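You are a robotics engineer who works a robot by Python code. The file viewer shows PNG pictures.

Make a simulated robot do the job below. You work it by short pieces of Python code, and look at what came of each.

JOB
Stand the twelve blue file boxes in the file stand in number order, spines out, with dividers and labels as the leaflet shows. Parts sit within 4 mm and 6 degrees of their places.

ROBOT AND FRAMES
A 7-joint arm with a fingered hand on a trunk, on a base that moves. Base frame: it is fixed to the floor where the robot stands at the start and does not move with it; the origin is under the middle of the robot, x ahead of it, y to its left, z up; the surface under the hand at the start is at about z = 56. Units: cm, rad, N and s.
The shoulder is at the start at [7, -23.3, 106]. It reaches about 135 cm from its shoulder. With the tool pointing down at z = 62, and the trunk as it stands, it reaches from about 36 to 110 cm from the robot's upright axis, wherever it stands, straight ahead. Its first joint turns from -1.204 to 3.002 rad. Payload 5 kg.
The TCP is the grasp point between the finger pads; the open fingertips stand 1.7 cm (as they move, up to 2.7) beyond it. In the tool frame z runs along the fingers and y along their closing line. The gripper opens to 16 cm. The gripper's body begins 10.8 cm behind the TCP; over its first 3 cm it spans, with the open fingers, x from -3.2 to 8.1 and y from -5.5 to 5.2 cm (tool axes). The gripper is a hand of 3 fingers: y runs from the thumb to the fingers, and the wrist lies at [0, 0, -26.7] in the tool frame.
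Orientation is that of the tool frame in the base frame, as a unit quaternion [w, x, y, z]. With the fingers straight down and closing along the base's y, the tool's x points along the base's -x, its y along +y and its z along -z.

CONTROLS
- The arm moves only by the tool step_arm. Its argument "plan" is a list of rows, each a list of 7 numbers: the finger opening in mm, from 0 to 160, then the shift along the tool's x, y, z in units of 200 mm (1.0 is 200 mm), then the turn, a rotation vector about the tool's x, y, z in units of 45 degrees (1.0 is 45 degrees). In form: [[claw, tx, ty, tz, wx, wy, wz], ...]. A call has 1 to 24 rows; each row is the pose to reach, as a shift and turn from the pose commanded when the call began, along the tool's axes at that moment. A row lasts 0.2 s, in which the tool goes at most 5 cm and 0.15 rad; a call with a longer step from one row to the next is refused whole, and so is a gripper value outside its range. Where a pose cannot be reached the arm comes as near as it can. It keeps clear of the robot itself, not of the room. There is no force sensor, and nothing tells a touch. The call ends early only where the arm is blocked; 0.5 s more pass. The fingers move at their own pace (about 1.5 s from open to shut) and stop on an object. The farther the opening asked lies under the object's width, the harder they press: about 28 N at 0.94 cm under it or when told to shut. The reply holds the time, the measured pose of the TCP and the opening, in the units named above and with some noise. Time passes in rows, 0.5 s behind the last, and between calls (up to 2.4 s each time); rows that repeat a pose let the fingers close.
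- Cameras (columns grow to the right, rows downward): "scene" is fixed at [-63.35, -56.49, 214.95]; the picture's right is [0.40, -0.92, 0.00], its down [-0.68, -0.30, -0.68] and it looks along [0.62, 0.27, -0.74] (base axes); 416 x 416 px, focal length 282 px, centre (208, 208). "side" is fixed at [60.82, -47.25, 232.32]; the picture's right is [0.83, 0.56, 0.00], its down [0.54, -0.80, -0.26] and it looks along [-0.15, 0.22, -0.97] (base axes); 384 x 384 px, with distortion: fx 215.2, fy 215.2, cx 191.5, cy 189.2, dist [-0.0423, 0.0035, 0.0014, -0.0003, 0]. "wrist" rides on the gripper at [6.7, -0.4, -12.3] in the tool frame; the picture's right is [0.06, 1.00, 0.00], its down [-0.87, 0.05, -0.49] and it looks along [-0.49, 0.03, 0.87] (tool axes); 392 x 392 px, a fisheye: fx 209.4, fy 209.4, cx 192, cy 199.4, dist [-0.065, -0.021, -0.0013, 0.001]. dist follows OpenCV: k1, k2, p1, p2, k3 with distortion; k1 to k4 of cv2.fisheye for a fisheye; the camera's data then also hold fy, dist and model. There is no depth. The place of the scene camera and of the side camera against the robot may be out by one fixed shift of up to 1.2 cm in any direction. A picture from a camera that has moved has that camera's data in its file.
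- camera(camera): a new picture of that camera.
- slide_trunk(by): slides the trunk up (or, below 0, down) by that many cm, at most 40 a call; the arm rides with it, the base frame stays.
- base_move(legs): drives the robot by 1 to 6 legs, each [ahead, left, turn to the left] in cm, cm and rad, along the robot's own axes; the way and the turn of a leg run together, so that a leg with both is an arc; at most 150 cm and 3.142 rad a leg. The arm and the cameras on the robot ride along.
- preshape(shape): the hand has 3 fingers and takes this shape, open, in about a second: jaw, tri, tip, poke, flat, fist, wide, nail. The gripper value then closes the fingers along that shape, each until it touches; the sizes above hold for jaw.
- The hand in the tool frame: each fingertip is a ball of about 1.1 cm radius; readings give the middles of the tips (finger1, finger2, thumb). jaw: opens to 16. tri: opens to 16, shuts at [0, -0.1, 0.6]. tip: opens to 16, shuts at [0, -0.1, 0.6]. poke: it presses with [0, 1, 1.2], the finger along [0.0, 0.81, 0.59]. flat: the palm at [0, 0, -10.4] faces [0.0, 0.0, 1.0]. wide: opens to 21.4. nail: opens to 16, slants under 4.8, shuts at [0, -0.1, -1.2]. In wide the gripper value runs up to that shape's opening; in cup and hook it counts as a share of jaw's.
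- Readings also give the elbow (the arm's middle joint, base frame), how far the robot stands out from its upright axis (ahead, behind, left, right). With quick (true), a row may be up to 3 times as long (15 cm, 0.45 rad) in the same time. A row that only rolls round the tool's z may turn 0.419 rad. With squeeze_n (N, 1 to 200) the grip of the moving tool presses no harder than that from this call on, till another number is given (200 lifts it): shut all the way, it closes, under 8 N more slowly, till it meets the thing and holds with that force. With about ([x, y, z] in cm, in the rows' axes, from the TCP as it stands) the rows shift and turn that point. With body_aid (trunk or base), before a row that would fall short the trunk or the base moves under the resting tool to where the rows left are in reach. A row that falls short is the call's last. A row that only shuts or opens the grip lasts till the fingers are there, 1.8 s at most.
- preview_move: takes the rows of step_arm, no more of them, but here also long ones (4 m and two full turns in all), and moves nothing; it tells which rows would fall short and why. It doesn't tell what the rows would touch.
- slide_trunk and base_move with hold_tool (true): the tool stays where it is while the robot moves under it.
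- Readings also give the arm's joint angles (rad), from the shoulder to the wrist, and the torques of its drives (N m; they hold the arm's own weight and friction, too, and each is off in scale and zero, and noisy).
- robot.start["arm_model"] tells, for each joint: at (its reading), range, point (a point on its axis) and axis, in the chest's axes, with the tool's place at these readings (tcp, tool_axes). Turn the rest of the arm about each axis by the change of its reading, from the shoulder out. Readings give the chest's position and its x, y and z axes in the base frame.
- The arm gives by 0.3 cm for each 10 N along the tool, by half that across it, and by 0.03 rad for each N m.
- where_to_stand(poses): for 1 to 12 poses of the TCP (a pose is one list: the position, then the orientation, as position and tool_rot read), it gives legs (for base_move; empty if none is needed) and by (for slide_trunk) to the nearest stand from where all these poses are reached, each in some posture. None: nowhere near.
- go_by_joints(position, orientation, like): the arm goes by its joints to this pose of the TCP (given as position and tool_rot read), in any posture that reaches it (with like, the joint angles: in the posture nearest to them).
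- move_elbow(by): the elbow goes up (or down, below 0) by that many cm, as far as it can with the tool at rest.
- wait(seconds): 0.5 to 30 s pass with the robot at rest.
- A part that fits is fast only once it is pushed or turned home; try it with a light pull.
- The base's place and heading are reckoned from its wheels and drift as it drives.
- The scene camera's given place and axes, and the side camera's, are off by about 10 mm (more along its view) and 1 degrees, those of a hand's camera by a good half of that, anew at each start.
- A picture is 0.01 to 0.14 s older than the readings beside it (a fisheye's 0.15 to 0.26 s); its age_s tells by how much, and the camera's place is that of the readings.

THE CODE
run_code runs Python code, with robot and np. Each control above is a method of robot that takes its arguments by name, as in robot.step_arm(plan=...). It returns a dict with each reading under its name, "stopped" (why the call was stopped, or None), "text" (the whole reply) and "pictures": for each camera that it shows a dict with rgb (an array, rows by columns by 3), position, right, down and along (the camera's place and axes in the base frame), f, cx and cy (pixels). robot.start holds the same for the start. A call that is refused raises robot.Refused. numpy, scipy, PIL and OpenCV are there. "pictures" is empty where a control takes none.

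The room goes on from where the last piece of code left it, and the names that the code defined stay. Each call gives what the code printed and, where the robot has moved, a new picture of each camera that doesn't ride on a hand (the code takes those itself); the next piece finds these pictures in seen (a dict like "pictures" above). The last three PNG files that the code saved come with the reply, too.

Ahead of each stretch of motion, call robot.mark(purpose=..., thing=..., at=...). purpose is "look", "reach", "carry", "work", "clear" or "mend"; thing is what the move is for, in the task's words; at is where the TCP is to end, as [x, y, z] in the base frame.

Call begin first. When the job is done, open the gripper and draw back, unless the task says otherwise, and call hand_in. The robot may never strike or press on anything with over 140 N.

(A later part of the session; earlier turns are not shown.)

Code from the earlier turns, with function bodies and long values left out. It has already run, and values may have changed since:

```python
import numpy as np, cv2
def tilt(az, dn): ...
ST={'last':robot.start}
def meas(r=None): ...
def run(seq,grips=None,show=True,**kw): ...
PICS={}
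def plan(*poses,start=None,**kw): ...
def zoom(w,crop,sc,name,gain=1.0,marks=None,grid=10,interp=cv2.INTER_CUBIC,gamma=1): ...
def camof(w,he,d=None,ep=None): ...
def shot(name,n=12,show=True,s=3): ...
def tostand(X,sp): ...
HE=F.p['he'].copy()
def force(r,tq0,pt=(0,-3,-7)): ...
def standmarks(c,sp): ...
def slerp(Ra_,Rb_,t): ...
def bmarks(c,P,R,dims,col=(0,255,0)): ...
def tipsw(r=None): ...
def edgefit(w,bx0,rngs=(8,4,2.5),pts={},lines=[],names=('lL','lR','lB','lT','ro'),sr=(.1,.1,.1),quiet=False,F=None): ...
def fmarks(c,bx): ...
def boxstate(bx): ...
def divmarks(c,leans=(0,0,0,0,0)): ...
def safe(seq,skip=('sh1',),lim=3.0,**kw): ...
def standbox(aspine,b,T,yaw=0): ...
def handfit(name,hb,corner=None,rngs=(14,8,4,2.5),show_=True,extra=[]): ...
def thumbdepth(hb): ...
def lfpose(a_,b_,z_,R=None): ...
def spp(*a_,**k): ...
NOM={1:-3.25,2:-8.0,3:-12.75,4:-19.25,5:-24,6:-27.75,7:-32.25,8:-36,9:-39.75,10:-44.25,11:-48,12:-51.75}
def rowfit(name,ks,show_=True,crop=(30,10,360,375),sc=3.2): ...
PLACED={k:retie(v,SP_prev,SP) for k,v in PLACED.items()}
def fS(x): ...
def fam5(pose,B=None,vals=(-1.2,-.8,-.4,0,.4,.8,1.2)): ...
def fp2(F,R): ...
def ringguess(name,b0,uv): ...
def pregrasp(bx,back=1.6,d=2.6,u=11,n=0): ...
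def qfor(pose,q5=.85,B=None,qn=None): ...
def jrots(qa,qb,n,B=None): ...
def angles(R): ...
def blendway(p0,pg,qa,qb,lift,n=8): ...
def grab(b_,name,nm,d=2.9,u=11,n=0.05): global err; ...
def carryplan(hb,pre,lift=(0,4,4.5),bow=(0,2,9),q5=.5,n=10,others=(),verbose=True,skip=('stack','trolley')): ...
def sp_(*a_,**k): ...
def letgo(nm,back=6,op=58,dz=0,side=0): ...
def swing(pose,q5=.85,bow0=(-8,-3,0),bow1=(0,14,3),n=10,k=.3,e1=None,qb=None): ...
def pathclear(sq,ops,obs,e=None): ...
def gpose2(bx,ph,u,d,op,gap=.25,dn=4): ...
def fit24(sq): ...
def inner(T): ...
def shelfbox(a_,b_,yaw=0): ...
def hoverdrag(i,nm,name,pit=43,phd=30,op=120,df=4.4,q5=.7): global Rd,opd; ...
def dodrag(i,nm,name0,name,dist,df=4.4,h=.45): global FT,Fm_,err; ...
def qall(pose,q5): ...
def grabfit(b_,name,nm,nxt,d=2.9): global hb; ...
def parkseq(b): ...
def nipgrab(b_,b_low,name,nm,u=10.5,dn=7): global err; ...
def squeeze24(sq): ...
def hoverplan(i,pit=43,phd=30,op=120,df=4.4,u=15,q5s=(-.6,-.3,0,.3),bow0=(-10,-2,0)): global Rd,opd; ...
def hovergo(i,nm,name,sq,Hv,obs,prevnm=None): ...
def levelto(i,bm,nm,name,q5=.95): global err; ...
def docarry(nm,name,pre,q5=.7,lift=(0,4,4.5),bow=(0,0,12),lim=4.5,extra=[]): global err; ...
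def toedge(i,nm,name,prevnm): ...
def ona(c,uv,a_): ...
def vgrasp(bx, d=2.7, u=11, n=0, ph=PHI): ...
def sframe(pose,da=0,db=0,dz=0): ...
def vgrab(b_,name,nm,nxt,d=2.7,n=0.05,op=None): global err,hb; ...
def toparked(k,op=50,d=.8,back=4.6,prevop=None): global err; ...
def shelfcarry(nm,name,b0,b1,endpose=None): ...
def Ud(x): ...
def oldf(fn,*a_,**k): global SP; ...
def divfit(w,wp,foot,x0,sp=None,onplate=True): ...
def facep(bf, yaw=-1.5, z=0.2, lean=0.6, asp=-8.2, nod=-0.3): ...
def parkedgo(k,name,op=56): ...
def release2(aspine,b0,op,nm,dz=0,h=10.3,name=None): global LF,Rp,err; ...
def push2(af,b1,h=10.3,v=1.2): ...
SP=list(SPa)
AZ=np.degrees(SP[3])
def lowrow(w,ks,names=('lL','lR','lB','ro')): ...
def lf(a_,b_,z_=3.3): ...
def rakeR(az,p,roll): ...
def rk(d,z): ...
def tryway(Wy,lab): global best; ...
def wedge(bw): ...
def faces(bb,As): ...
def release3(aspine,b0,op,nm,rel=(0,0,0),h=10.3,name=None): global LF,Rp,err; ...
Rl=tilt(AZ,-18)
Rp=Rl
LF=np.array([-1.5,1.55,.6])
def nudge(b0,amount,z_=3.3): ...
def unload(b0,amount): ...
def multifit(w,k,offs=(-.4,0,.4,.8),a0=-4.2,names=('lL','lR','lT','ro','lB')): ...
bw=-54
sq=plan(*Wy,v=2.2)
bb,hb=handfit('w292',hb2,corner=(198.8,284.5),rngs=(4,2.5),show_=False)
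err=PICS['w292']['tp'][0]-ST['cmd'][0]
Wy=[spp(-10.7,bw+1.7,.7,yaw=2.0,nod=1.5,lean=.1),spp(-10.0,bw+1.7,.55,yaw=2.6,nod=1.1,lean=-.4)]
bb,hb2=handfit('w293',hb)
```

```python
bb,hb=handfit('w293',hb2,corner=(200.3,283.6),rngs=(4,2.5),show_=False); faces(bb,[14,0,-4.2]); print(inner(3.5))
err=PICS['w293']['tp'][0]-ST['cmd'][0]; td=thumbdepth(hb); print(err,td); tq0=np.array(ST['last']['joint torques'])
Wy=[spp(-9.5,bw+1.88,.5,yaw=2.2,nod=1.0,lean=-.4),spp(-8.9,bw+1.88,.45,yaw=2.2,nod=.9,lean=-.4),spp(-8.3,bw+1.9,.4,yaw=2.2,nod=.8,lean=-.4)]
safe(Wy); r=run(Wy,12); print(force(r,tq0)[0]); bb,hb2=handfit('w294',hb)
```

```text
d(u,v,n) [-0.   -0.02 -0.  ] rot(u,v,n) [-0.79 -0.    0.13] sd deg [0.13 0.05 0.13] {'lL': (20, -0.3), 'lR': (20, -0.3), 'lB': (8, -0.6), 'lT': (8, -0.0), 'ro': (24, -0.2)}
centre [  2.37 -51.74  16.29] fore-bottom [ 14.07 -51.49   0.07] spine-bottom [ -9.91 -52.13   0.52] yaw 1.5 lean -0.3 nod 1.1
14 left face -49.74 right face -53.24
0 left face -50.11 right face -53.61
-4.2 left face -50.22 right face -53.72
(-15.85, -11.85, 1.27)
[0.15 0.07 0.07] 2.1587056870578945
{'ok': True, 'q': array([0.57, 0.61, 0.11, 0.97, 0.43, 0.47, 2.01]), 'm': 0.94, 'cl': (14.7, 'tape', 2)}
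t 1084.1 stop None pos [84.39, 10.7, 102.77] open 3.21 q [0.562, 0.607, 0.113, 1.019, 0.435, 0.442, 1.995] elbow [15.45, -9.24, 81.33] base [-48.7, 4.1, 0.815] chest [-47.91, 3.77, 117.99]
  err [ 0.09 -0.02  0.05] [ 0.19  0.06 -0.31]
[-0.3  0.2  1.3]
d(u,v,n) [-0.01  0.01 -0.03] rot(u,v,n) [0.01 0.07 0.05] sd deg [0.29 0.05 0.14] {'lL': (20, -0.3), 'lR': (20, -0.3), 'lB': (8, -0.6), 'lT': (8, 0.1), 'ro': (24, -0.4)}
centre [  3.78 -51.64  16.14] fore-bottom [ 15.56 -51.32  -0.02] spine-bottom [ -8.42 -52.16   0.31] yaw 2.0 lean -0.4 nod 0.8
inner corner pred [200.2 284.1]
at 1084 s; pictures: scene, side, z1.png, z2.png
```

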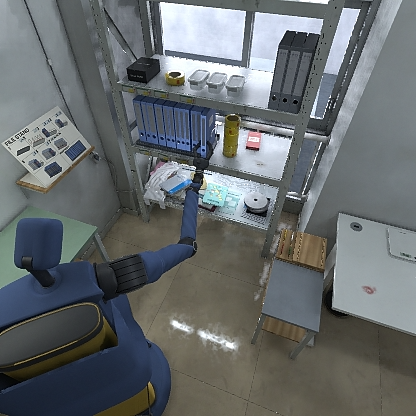

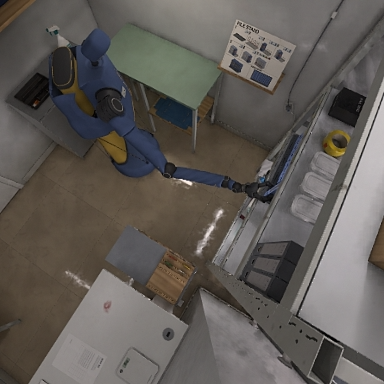

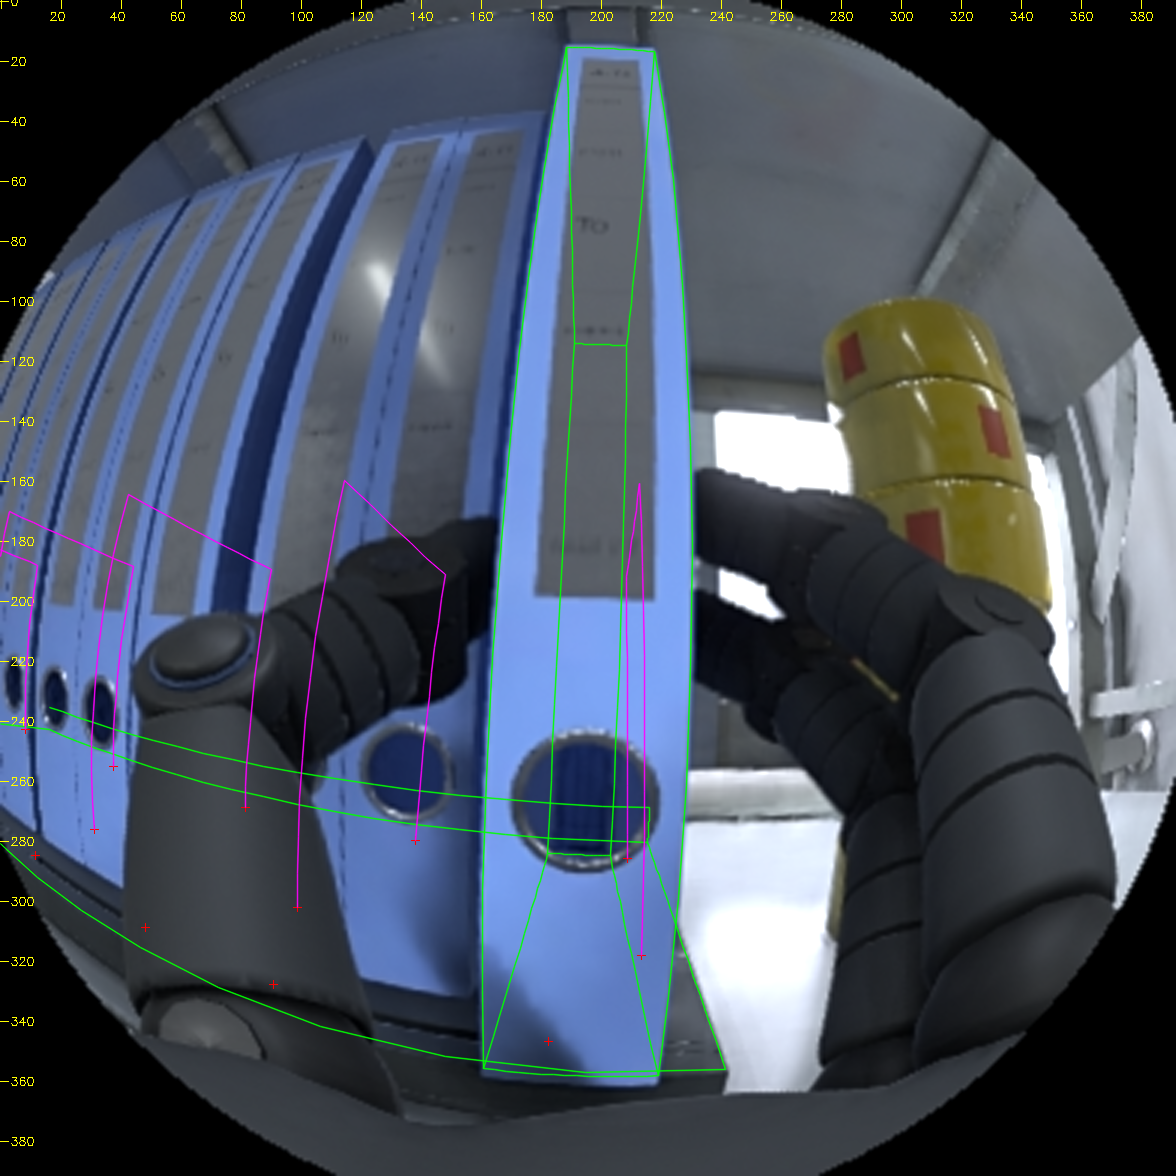

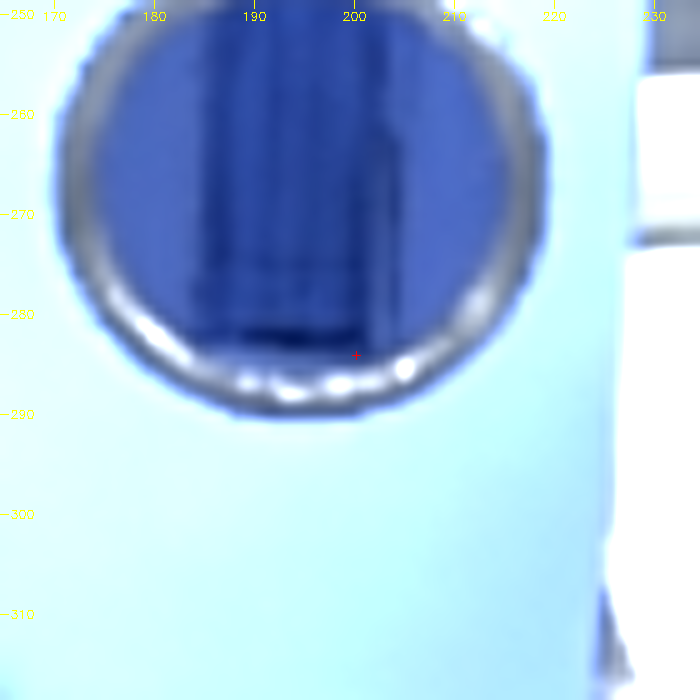

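```python
Wy=[spp(-7.85,bw+2.05,.25,yaw=1.8,nod=.5,lean=-.3),spp(-7.72,bw+2.2,-.05,yaw=1.3,nod=.1,lean=-.1)]
safe(Wy); r=run(Wy,12); print(force(r,tq0)[0],tostand(tipsw(),SP).round(2).tolist())
robot.mark(purpose='clear',thing='file box A-12',at=[float(x) for x in meas()[0]])
w=release3(-7.8,-52.1,46,'A-12',name='w295')
c=camof(w,HE); b_=edgefit(w,standbox(-7.9,-51.7,3.5),rngs=(8,5,2.5),names=('lL','lR','lB','lT','ro'),sr=(.02,.02,.004)); boxstate(b_)
zoom(w,(0,0,392,392),2.5,'z2.png',marks=fmarks(c,b_)+bmarks(c,*b_)+divmarks(c,(0,3,3,3,3)),gain=1.3,grid=20)
```

```text
{'ok': True, 'q': array([0.6 , 0.6 , 0.11, 0.93, 0.45, 0.5 , 2.01]), 'm': 0.9, 'cl': (14.5, 'tape', 1)}
t 1085.0 stop None pos [84.58, 10.81, 102.51] open 3.18 q [0.583, 0.595, 0.113, 0.984, 0.445, 0.473, 1.986] elbow [15.63, -8.24, 81.64] base [-48.69, 4.1, 0.815] chest [-47.96, 3.77, 118.0]
  err [-0.15 -0.16  0.22] [-0.07  0.06 -0.07]
[ 2.8  2.2 -1.3] [[-6.48, -54.45, 11.95], [-4.4, -54.35, 9.77], [-5.93, -49.26, 10.82]]
{'ok': True, 'q': array([0.49, 0.56, 0.13, 1.16, 0.52, 0.35, 1.91]), 'm': 0.94, 'cl': (15.6, 'tape', 0)}
before push [[-11.5, -52.14, 12.74], [-9.69, -51.9, 10.4], [-10.72, -49.04, 11.49]]
d(u,v,n) [0.05 0.03 0.13] rot(u,v,n) [ 3.29  0.05 -0.36] sd deg [2.27 0.09 0.26] {'lL': (19, -0.3), 'lR': (17, -0.5), 'lB': (3, 0.0), 'lT': (8, 0.0), 'ro': (23, 0.2)}
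centre [  4.08 -51.14  15.98] fore-bottom [ 15.96 -50.47  -0.1 ] spine-bottom [ -8.   -51.84   0.05] yaw 3.3 lean -0.1 nod 0.4
at 1090 s; pictures: scene, side, z1.png, z2.png
```

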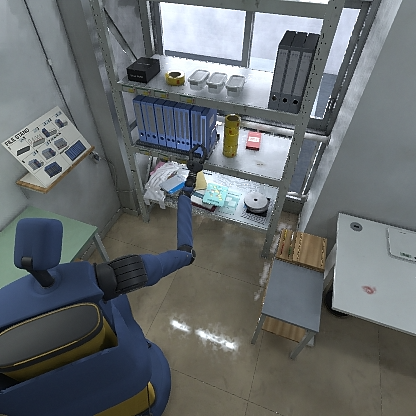

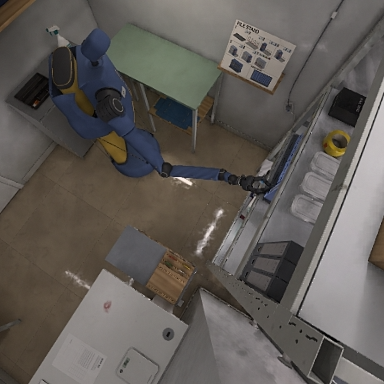

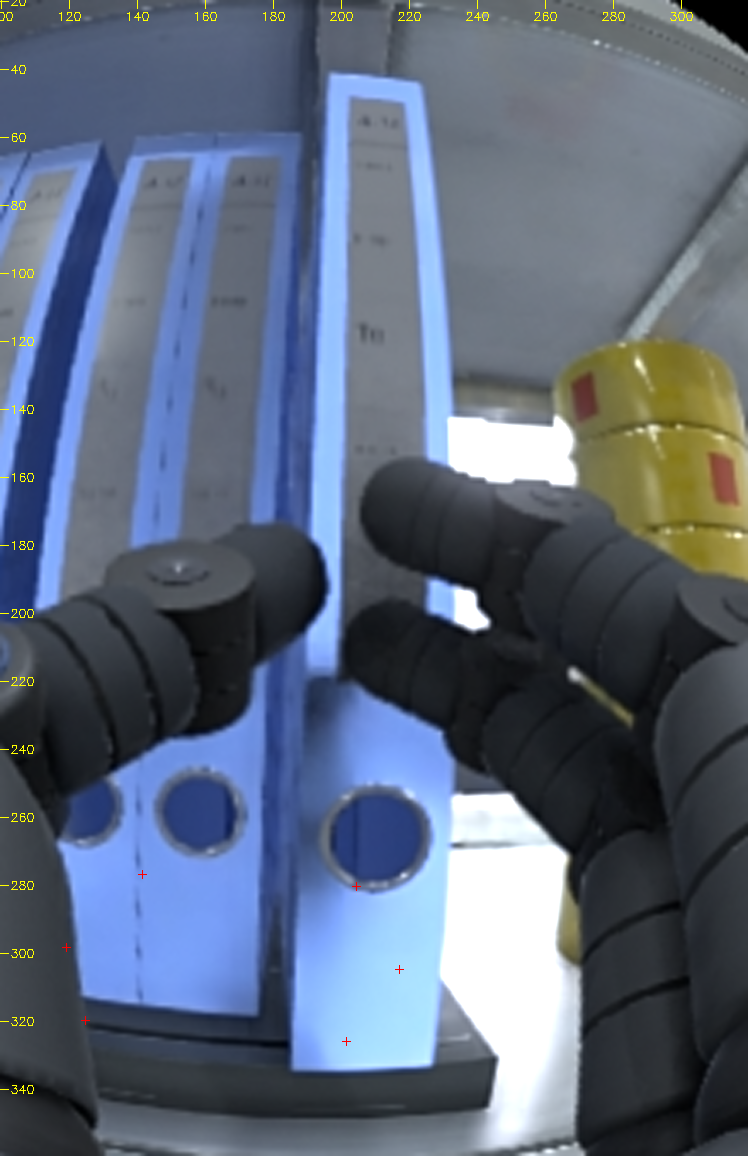

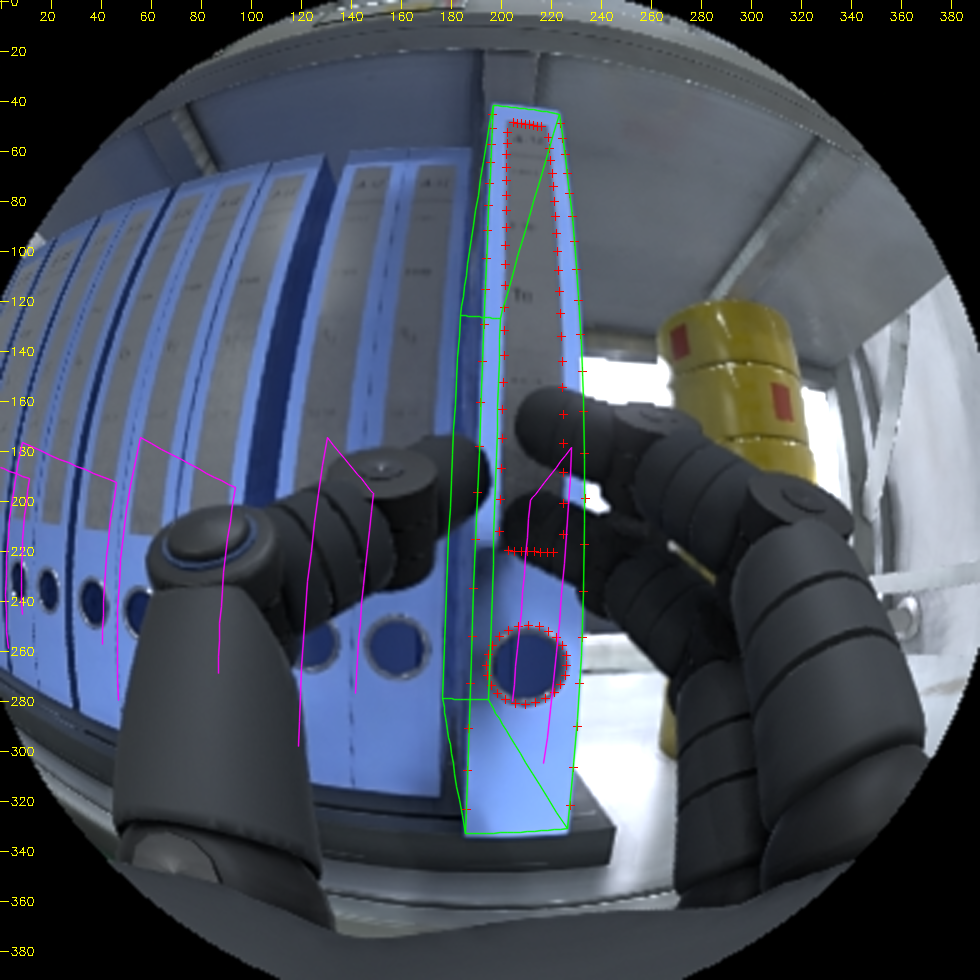

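```python
r=push2(-7.4,-52.3)
w=shot('w296',show=False); c=camof(w,HE); zoom(w,(120,120,300,370),4.5,'z1.png',marks=divmarks(c,(0,3,3,3,3))+standmarks(c,SP),gain=1.2,grid=20)
```

```text
{'ok': True, 'q': array([0.54, 0.56, 0.13, 1.07, 0.51, 0.39, 1.93]), 'm': 0.94, 'cl': (18.1, 'tape', 1)}
t 1090.5 stop None pos [81.64, 11.44, 102.97] open 0.78 q [0.531, 0.565, 0.113, 1.112, 0.524, 0.36, 1.923] elbow [13.45, -8.42, 79.37] base [-48.7, 4.1, 0.815] chest [-47.93, 3.89, 118.02]
  err [-0.06 -0.12  0.02] [ 0.24  0.27 -0.06]
after push [[-9.28, -52.63, 12.56], [-7.47, -52.39, 10.22], [-8.5, -49.53, 11.31]] [0.9 1.1 1. ]
at 1091 s; pictures: scene, side, z1.png
```

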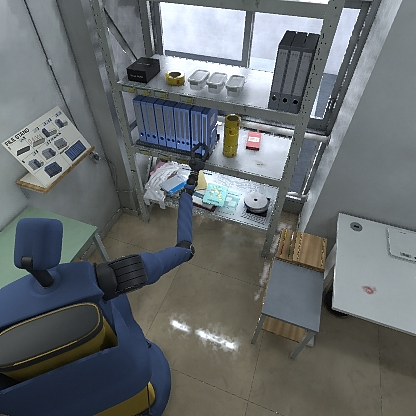

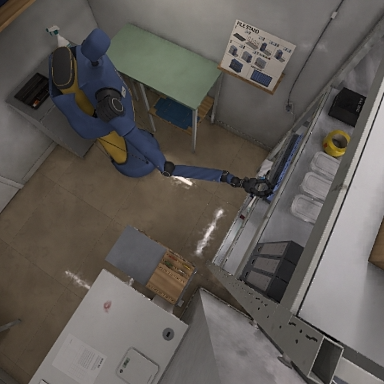

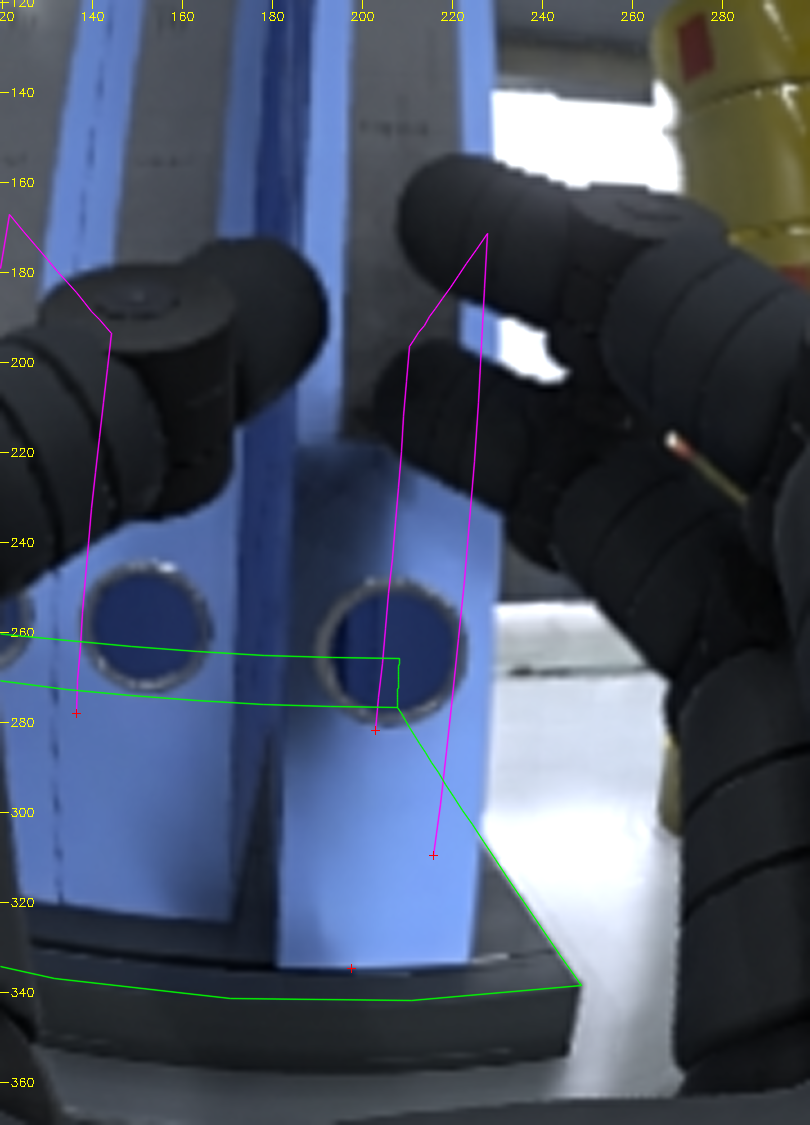

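```python
r=push2(-5.25,-52.25)
PLACED[12]=standbox(-4.3,-51.8,3.5); rowfit('w297',[11,12])
```

```text
{'ok': True, 'q': array([0.6 , 0.57, 0.12, 0.99, 0.49, 0.43, 1.93]), 'm': 0.95, 'cl': (16.4, 'tape', 1)}
t 1091.4 stop None pos [83.69, 11.56, 103.06] open 0.87 q [0.581, 0.565, 0.108, 1.035, 0.508, 0.396, 1.925] elbow [14.69, -6.72, 80.88] base [-48.71, 4.09, 0.815] chest [-48.24, 3.73, 118.09]
  err [-0.14 -0.26  0.11] [ 0.15  0.11 -0.01]
after push [[-7.23, -52.71, 12.65], [-5.51, -52.37, 10.19], [-6.45, -49.62, 11.4]] [13.3  2.7 -1.1]
11 spine bottom a -4.38 b -47.56 (off +0.44) z -0.04 | top off +0.61
12 spine bottom a -4.39 b -51.47 (off +0.28) z 0.07 | top off +0.30
at 1091 s; pictures: scene, side, z1.png
```

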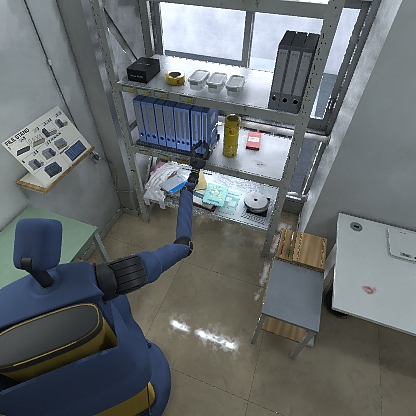

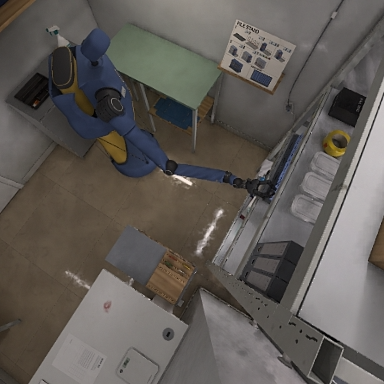

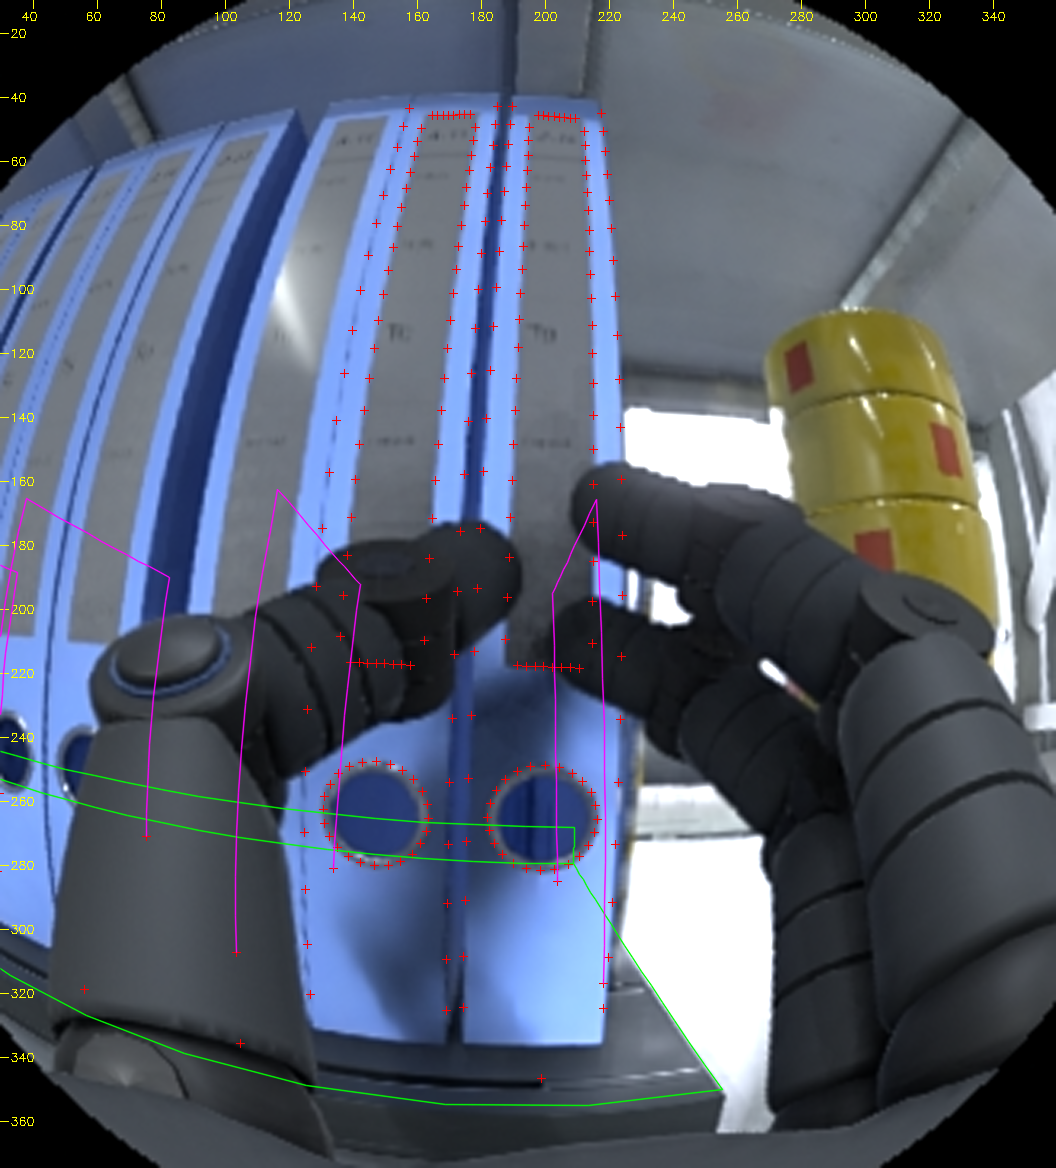

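```python
print(np.degrees(np.arcsin(Rp[2,2])),np.degrees(np.arcsin(Rl[2,2])), LF, AZ)
Rp0=Rp; Rp=Rl=tilt(AZ,-18); LF=np.array([-1.5,1.55,.6]); err=meas()[0]-ST['cmd'][0]; err=np.array([0.05,err[1]*0.3,0.05])
b0=-47.0
p1=lfpose(-6.8,-52.0,9.6,Rp0); p2=lfpose(-7.3,-49.5,6.3,slerp(Rp0,Rp,.6))
sq=plan((p1[0]-err,p1[1]),(p2[0]-err,p2[1]),lf(-6.4,b0),v=3.2); safe(sq)
robot.mark(purpose='work',thing='file box A-11 (even out the spines)',at=[float(x) for x in lfpose(-5.25,b0-.9,3.3)[0]])
r=run(sq,8); err=meas()[0]-ST['cmd'][0]; LF=np.array(r['fingertips'][1]); print(tostand(tipsw(),SP).round(2).tolist())
w=shot('w298',show=False); mk_=lowrow(w,[10,11,12]); zoom(w,(40,60,330,330),3.6,'z1.png',marks=mk_,gain=1.3,grid=20)
```

```text
40.00000000000001 18.000000000000004 [-1.48  1.33  0.62] 5.761810324399486
{'ok': True, 'q': array([ 0.51,  0.52,  0.12,  1.22,  0.42, -0.07,  1.83]), 'm': 0.93, 'cl': (17.5, 'tape', 0)}
t 1093.1 stop None pos [82.73, 17.44, 96.47] open 0.8 q [0.508, 0.534, 0.086, 1.243, 0.443, -0.091, 1.84] elbow [12.24, -7.4, 77.92] base [-48.7, 4.09, 0.815] chest [-48.04, 3.86, 118.03]
  err [ 0.25  0.19 -0.02] [-0.17 -0.17  0.04]
[[-6.97, -46.75, 6.1], [-6.08, -46.68, 3.21], [-6.72, -43.67, 4.63]]
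10 ring at a -4.07 b -43.84 (off +0.41) z 5.56
11 ring at a -4.08 b -47.39 (off +0.61) z 5.58
12 ring at a -3.77 b -51.56 (off +0.19) z 5.64
at 1093 s; pictures: scene, side, z1.png
```

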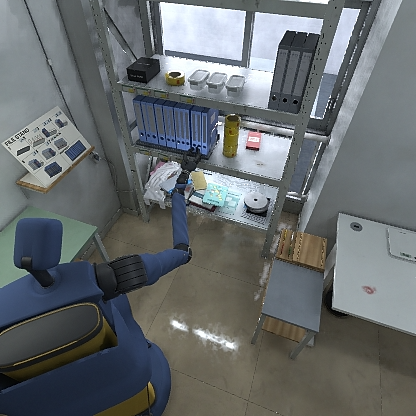

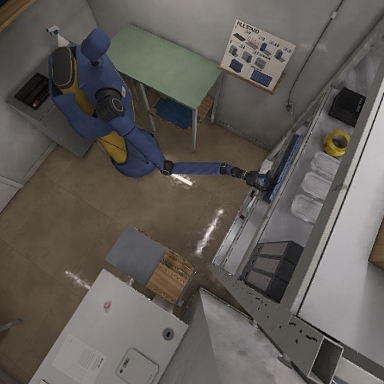

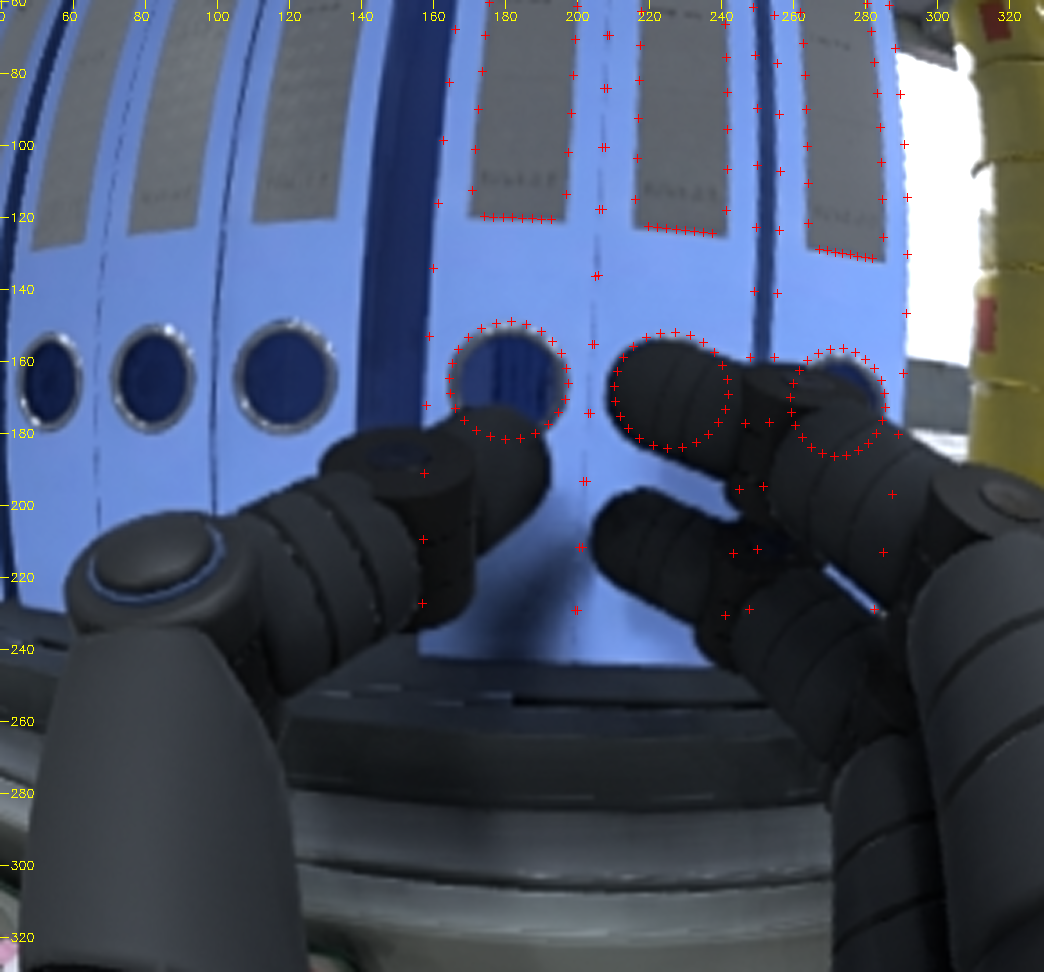

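```python
b0=-46.75; sq=nudge(b0,.5)[1:]; safe(sq); tq0=np.array(ST['last']['joint torques'])
r=run(sq); print(tostand(tipsw(),SP).round(2).tolist(),force(r,tq0,LF)[0])
w=shot('w299',show=False); mk_=lowrow(w,[10,11,12]); zoom(w,(40,60,330,330),3.6,'z1.png',marks=mk_,gain=1.3,grid=20)
```

```text
{'ok': True, 'q': array([ 0.51,  0.56,  0.08,  1.2 ,  0.43, -0.08,  1.88]), 'm': 0.94, 'cl': (21.1, 'tape', 4)}
t 1094.5 stop None pos [83.5, 16.38, 96.58] open 0.81 q [0.506, 0.55, 0.086, 1.23, 0.433, -0.091, 1.859] elbow [12.76, -8.41, 78.46] base [-48.7, 4.1, 0.817] chest [-48.08, 3.86, 118.02]
  err [ 0.08  0.14 -0.  ] [-0.11 -0.01  0.13]
[[-6.31, -47.89, 6.21], [-5.61, -47.49, 3.28], [-6.06, -44.8, 4.74]] [ 5.2 -1.5 -0.4]
10 ring at a -4.02 b -43.90 (off +0.35) z 5.74
11 ring at a -3.95 b -48.02 (off -0.02) z 5.77
12 ring at a -3.79 b -51.71 (off +0.04) z 5.81
at 1094 s; pictures: scene, side, z1.png
```

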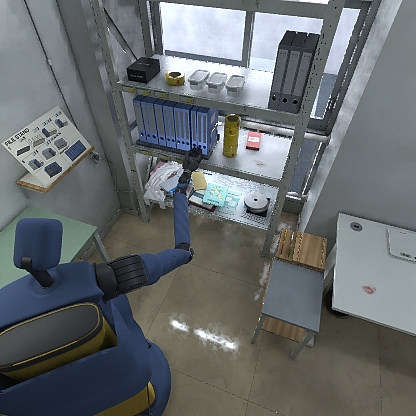

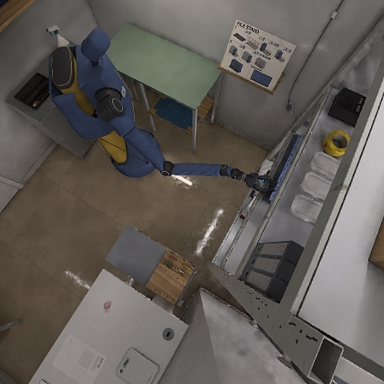

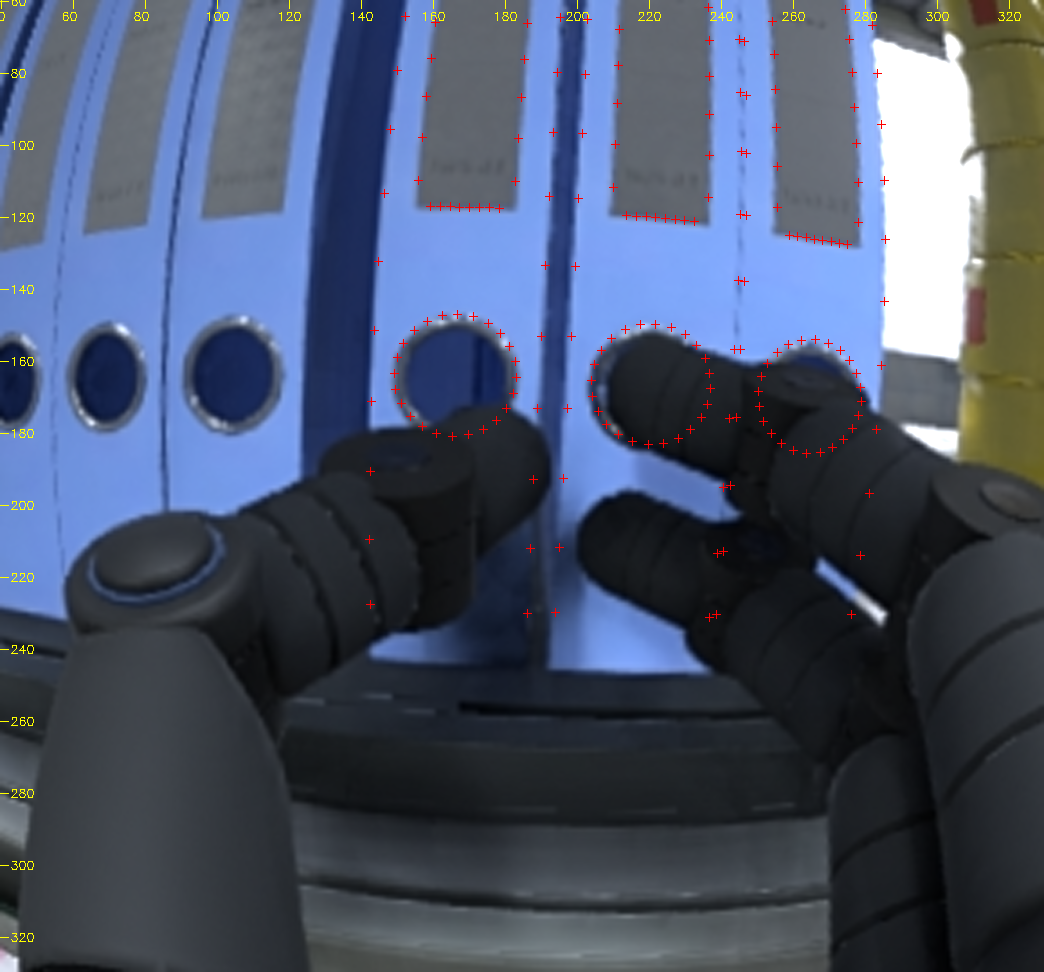

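```python
PLACED[11]=standbox(-4.2,NOM[11]-.08,3.5); PLACED[12]=standbox(-4.2,NOM[12],3.5); PLACED[10]=standbox(-4.2,NOM[10]+.25,3.5)
b1=-34.7
u=unload(b0,.5); sq=u+plan(lf(-6.9,-43),lf(-6.9,-38),lf(-6.3,b1),start=u[-1],v=4,ease=(False,True)); safe(sq)
robot.mark(purpose='work',thing='file box A-08 (even out the spines)',at=[float(x) for x in lfpose(-5.25,b1-1,3.3)[0]])
r=run(sq); err=meas()[0]-ST['cmd'][0]; print(tostand(tipsw(),SP).round(2).tolist())
w=shot('w300',show=False); mk_=lowrow(w,[5,6,7,8,9,10,11]); zoom(w,(20,60,360,330),3.2,'z1.png',marks=mk_,gain=1.3,grid=20)
```

```text
{'ok': True, 'q': array([ 0.63,  0.43, -0.  ,  1.13,  0.52, -0.05,  1.77]), 'm': 0.83, 'cl': (21.5, 'tape', 0)}
t 1096.4 stop None pos [81.2, 29.06, 96.62] open 0.8 q [0.627, 0.424, -0.01, 1.155, 0.529, -0.063, 1.752] elbow [12.3, 1.44, 78.59] base [-48.7, 4.09, 0.815] chest [-48.08, 3.9, 118.08]
  err [ 0.14 -0.08  0.04] [-0.2  -0.01  0.2 ]
[[-7.32, -35.04, 6.25], [-6.56, -35.0, 3.39], [-7.08, -31.95, 4.78]]
5 ring at a -4.23 b -23.95 (off +0.05) z 5.68
6 ring at a -4.75 b -28.32 (off -0.57) z 5.59
7 ring at a -4.11 b -31.78 (off +0.47) z 5.73
8 ring at a -3.98 b -35.39 (off +0.61) z 5.77
9 ring at a -3.87 b -38.96 (off +0.79) z 5.80
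10 ring at a -3.70 b -44.26 (off -0.01) z 5.86
11 ring at a -4.33 b -47.93 (off +0.07) z 5.80
at 1096 s; pictures: scene, side, z1.png
```

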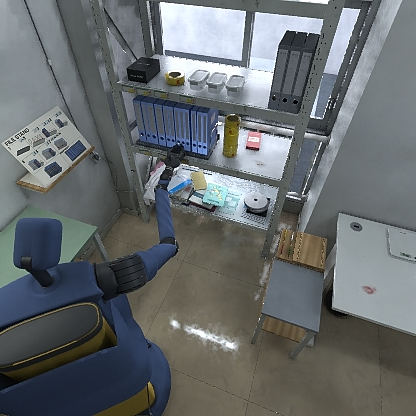

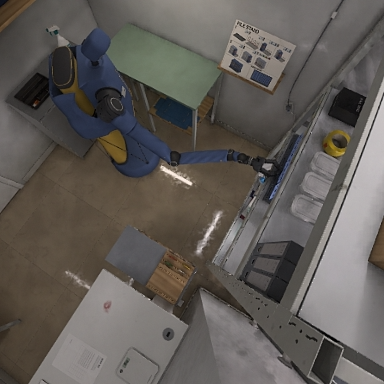

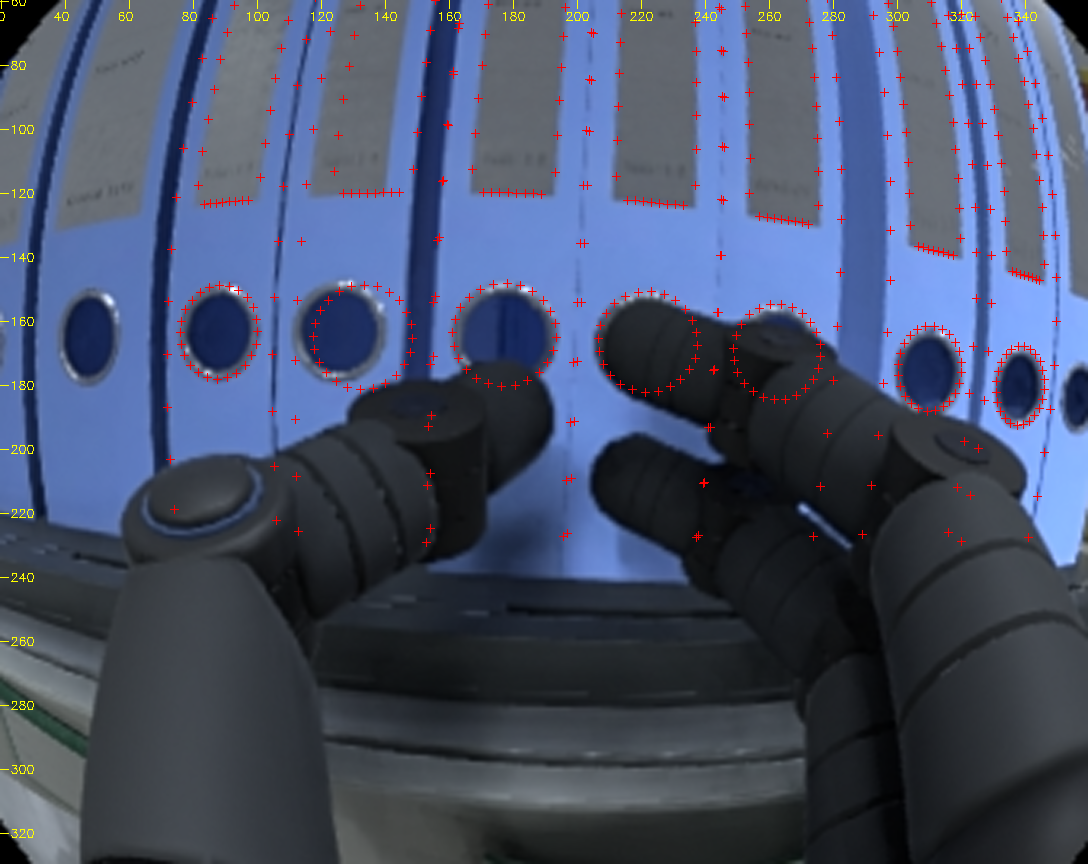

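```python
b1=-34.9; sq=nudge(b1,.55)[1:]; safe(sq); tq0=np.array(ST['last']['joint torques'])
r=run(sq); print(tostand(tipsw(),SP).round(2).tolist(),force(r,tq0,LF)[0])
w=shot('w301',show=False); PLACED[6]=standbox(-4.2,NOM[6]+.15,3.5); mk_=lowrow(w,[6,7,8,9,10]); zoom(w,(20,60,360,330),3.2,'z1.png',marks=mk_,gain=1.3,grid=20)
```

```text
{'ok': True, 'q': array([ 0.64,  0.44, -0.  ,  1.1 ,  0.51, -0.04,  1.78]), 'm': 0.82, 'cl': (29.8, 'green', 0)}
t 1097.8 stop None pos [82.42, 28.26, 96.64] open 0.79 q [0.637, 0.433, 0.0, 1.131, 0.51, -0.052, 1.763] elbow [13.12, 0.73, 79.46] base [-48.7, 4.1, 0.815] chest [-48.1, 3.9, 118.07]
  err [ 0.07 -0.    0.11] [-0.23 -0.02  0.36]
[[-6.18, -35.95, 6.27], [-5.39, -35.71, 3.39], [-5.95, -32.87, 4.79]] [ 4.  -0.3  1.4]
6 ring at a -4.24 b -27.70 (off +0.05) z 5.71
7 ring at a -4.13 b -31.93 (off +0.32) z 5.74
8 ring at a -4.00 b -35.52 (off +0.48) z 5.78
9 ring at a -4.01 b -39.10 (off +0.65) z 5.79
10 ring at a -3.92 b -44.28 (off -0.03) z 5.83
at 1098 s; pictures: scene, side, z1.png
```

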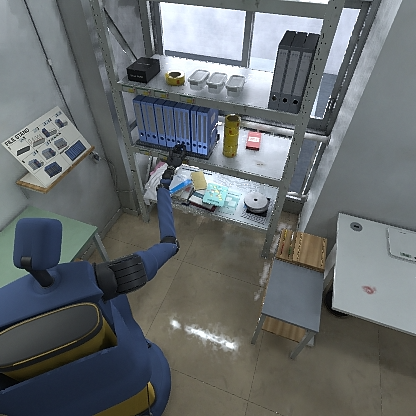

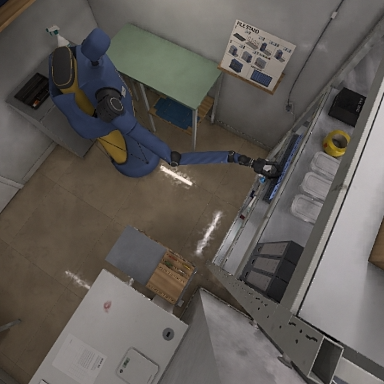

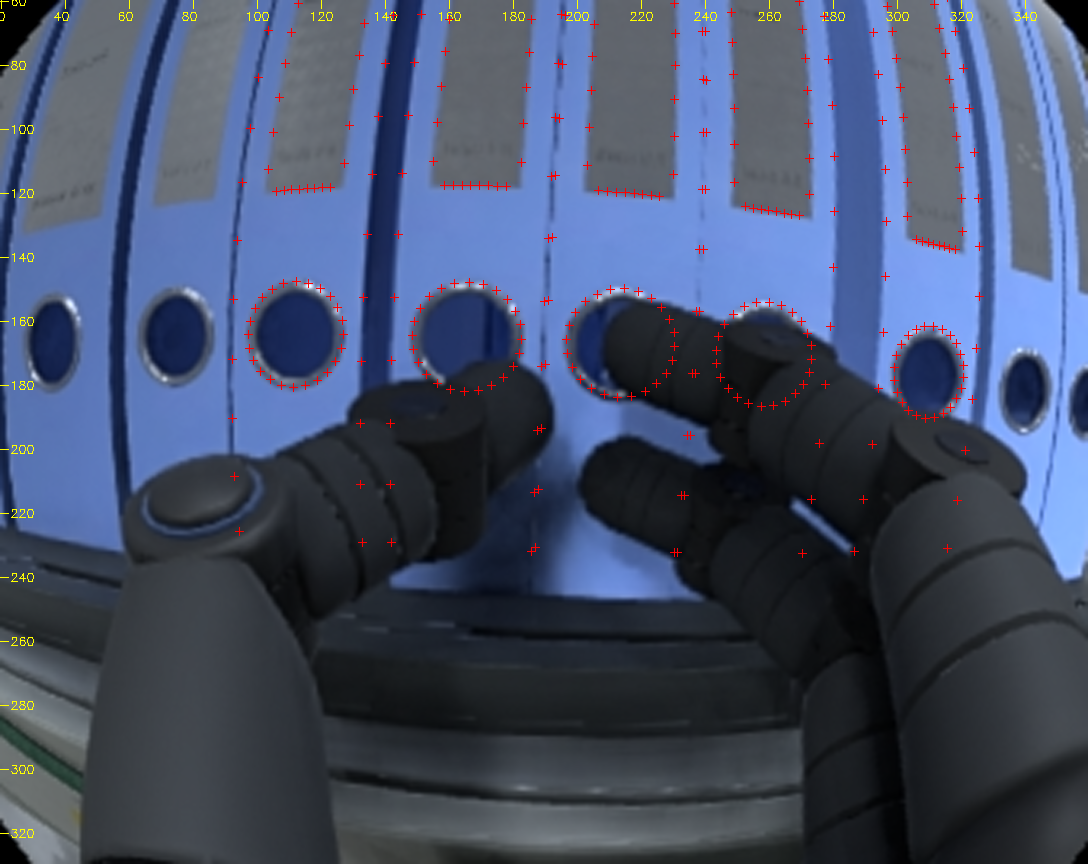

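```python
sq=[lf(-5.12,b1-1.15),lf(-5.12,b1-1.38)]; safe(sq)
r=run(sq); print(tostand(tipsw(),SP).round(2).tolist(),force(r,tq0,LF)[0])
w=shot('w302',show=False); 
for k in (8,9): print(k,multifit(w,k,offs=(-.2,.1,.4,.7),names=('lL','lR','lB','ro')))
mk_=lowrow(w,[6,7,10]); zoom(w,(20,60,360,330),3.2,'z1.png',marks=mk_,gain=1.3,grid=20)
```

```text
{'ok': True, 'q': array([ 0.64,  0.45, -0.  ,  1.1 ,  0.51, -0.04,  1.79]), 'm': 0.84, 'cl': (29.6, 'tape', 1)}
t 1098.8 stop None pos [82.4, 27.95, 96.63] open 0.86 q [0.634, 0.436, 0.003, 1.133, 0.506, -0.052, 1.765] elbow [12.67, 0.72, 79.35] base [-48.7, 4.1, 0.815] chest [-48.22, 3.91, 118.05]
  err [-0.11 -0.01  0.1 ] [-0.2  -0.01  0.2 ]
[[-6.24, -36.26, 6.26], [-5.59, -36.03, 3.38], [-5.99, -33.18, 4.79]] [ 7.4 -0.1 -0. ]
8 [(np.float64(-4.14), np.float64(0.1), np.float64(0.12)), (np.float64(-4.03), np.float64(0.18), np.float64(0.23)), (np.float64(-4.03), np.float64(0.18), np.float64(0.23)), (np.float64(-4.3), np.float64(0.74), np.float64(1.2))]
9 [(np.float64(-6.13), np.float64(0.58), np.float64(0.68)), (np.float64(-4.07), np.float64(0.35), np.float64(0.45)), (np.float64(-4.07), np.float64(0.36), np.float64(0.44)), (np.float64(-4.07), np.float64(0.36), np.float64(0.44))]
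6 ring at a -4.23 b -27.68 (off +0.07) z 5.68
7 ring at a -4.16 b -31.93 (off +0.32) z 5.70
10 ring at a -4.01 b -44.18 (off +0.07) z 5.79
at 1099 s; pictures: scene, side, z1.png
```

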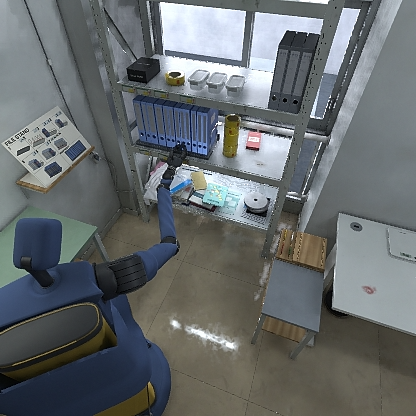

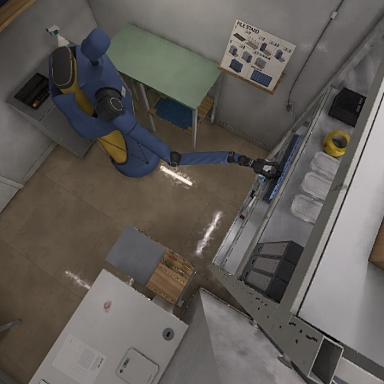

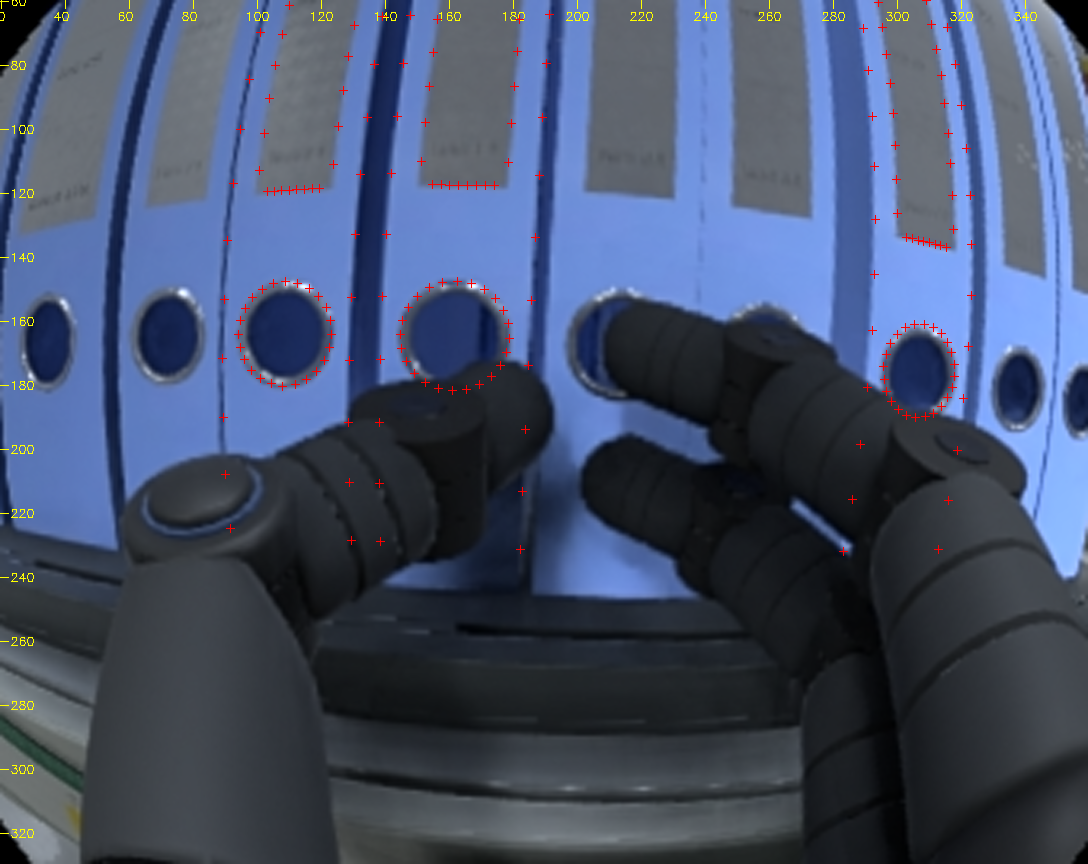

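```python
sq=[lf(-5.12,b1-1.65)]; safe(sq)
r=run(sq); print(tostand(tipsw(),SP).round(2).tolist(),force(r,tq0,LF)[0])
w=shot('w303',show=False); 
for k in (8,9): print(k,multifit(w,k,offs=(-.3,0,.3),names=('lL','lR','lB','ro')))
mk_=lowrow(w,[6,7,10]); zoom(w,(20,60,360,330),3.2,'z1.png',marks=mk_,gain=1.3,grid=20)
```

```text
{'ok': True, 'q': array([ 0.64,  0.44,  0.02,  1.1 ,  0.49, -0.03,  1.77]), 'm': 0.84, 'cl': (29.4, 'tape', 0)}
t 1099.4 stop None pos [82.24, 27.72, 96.69] open 0.83 q [0.632, 0.438, 0.005, 1.138, 0.506, -0.058, 1.763] elbow [13.02, 0.93, 79.28] base [-48.7, 4.1, 0.815] chest [-48.25, 3.9, 118.04]
  err [-0.3   0.02  0.16] [-0.15 -0.01 -0.12]
[[-6.43, -36.48, 6.32], [-5.61, -36.35, 3.41], [-6.17, -33.39, 4.85]] [12.9 -0.6  1.7]
8 [(np.float64(-4.1), np.float64(-0.23), np.float64(-0.2)), (np.float64(-4.1), np.float64(-0.23), np.float64(-0.2)), (np.float64(-4.44), np.float64(0.35), np.float64(0.81))]
9 [(np.float64(-4.06), np.float64(-0.11), np.float64(-0.01)), (np.float64(-4.05), np.float64(-0.11), np.float64(-0.02)), (np.float64(-4.05), np.float64(-0.11), np.float64(-0.02))]
6 ring at a -4.27 b -27.85 (off -0.10) z 5.70
7 ring at a -4.20 b -32.08 (off +0.17) z 5.72
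10 ring at a -4.09 b -44.37 (off -0.12) z 5.81
at 1099 s; pictures: scene, side, z1.png
```

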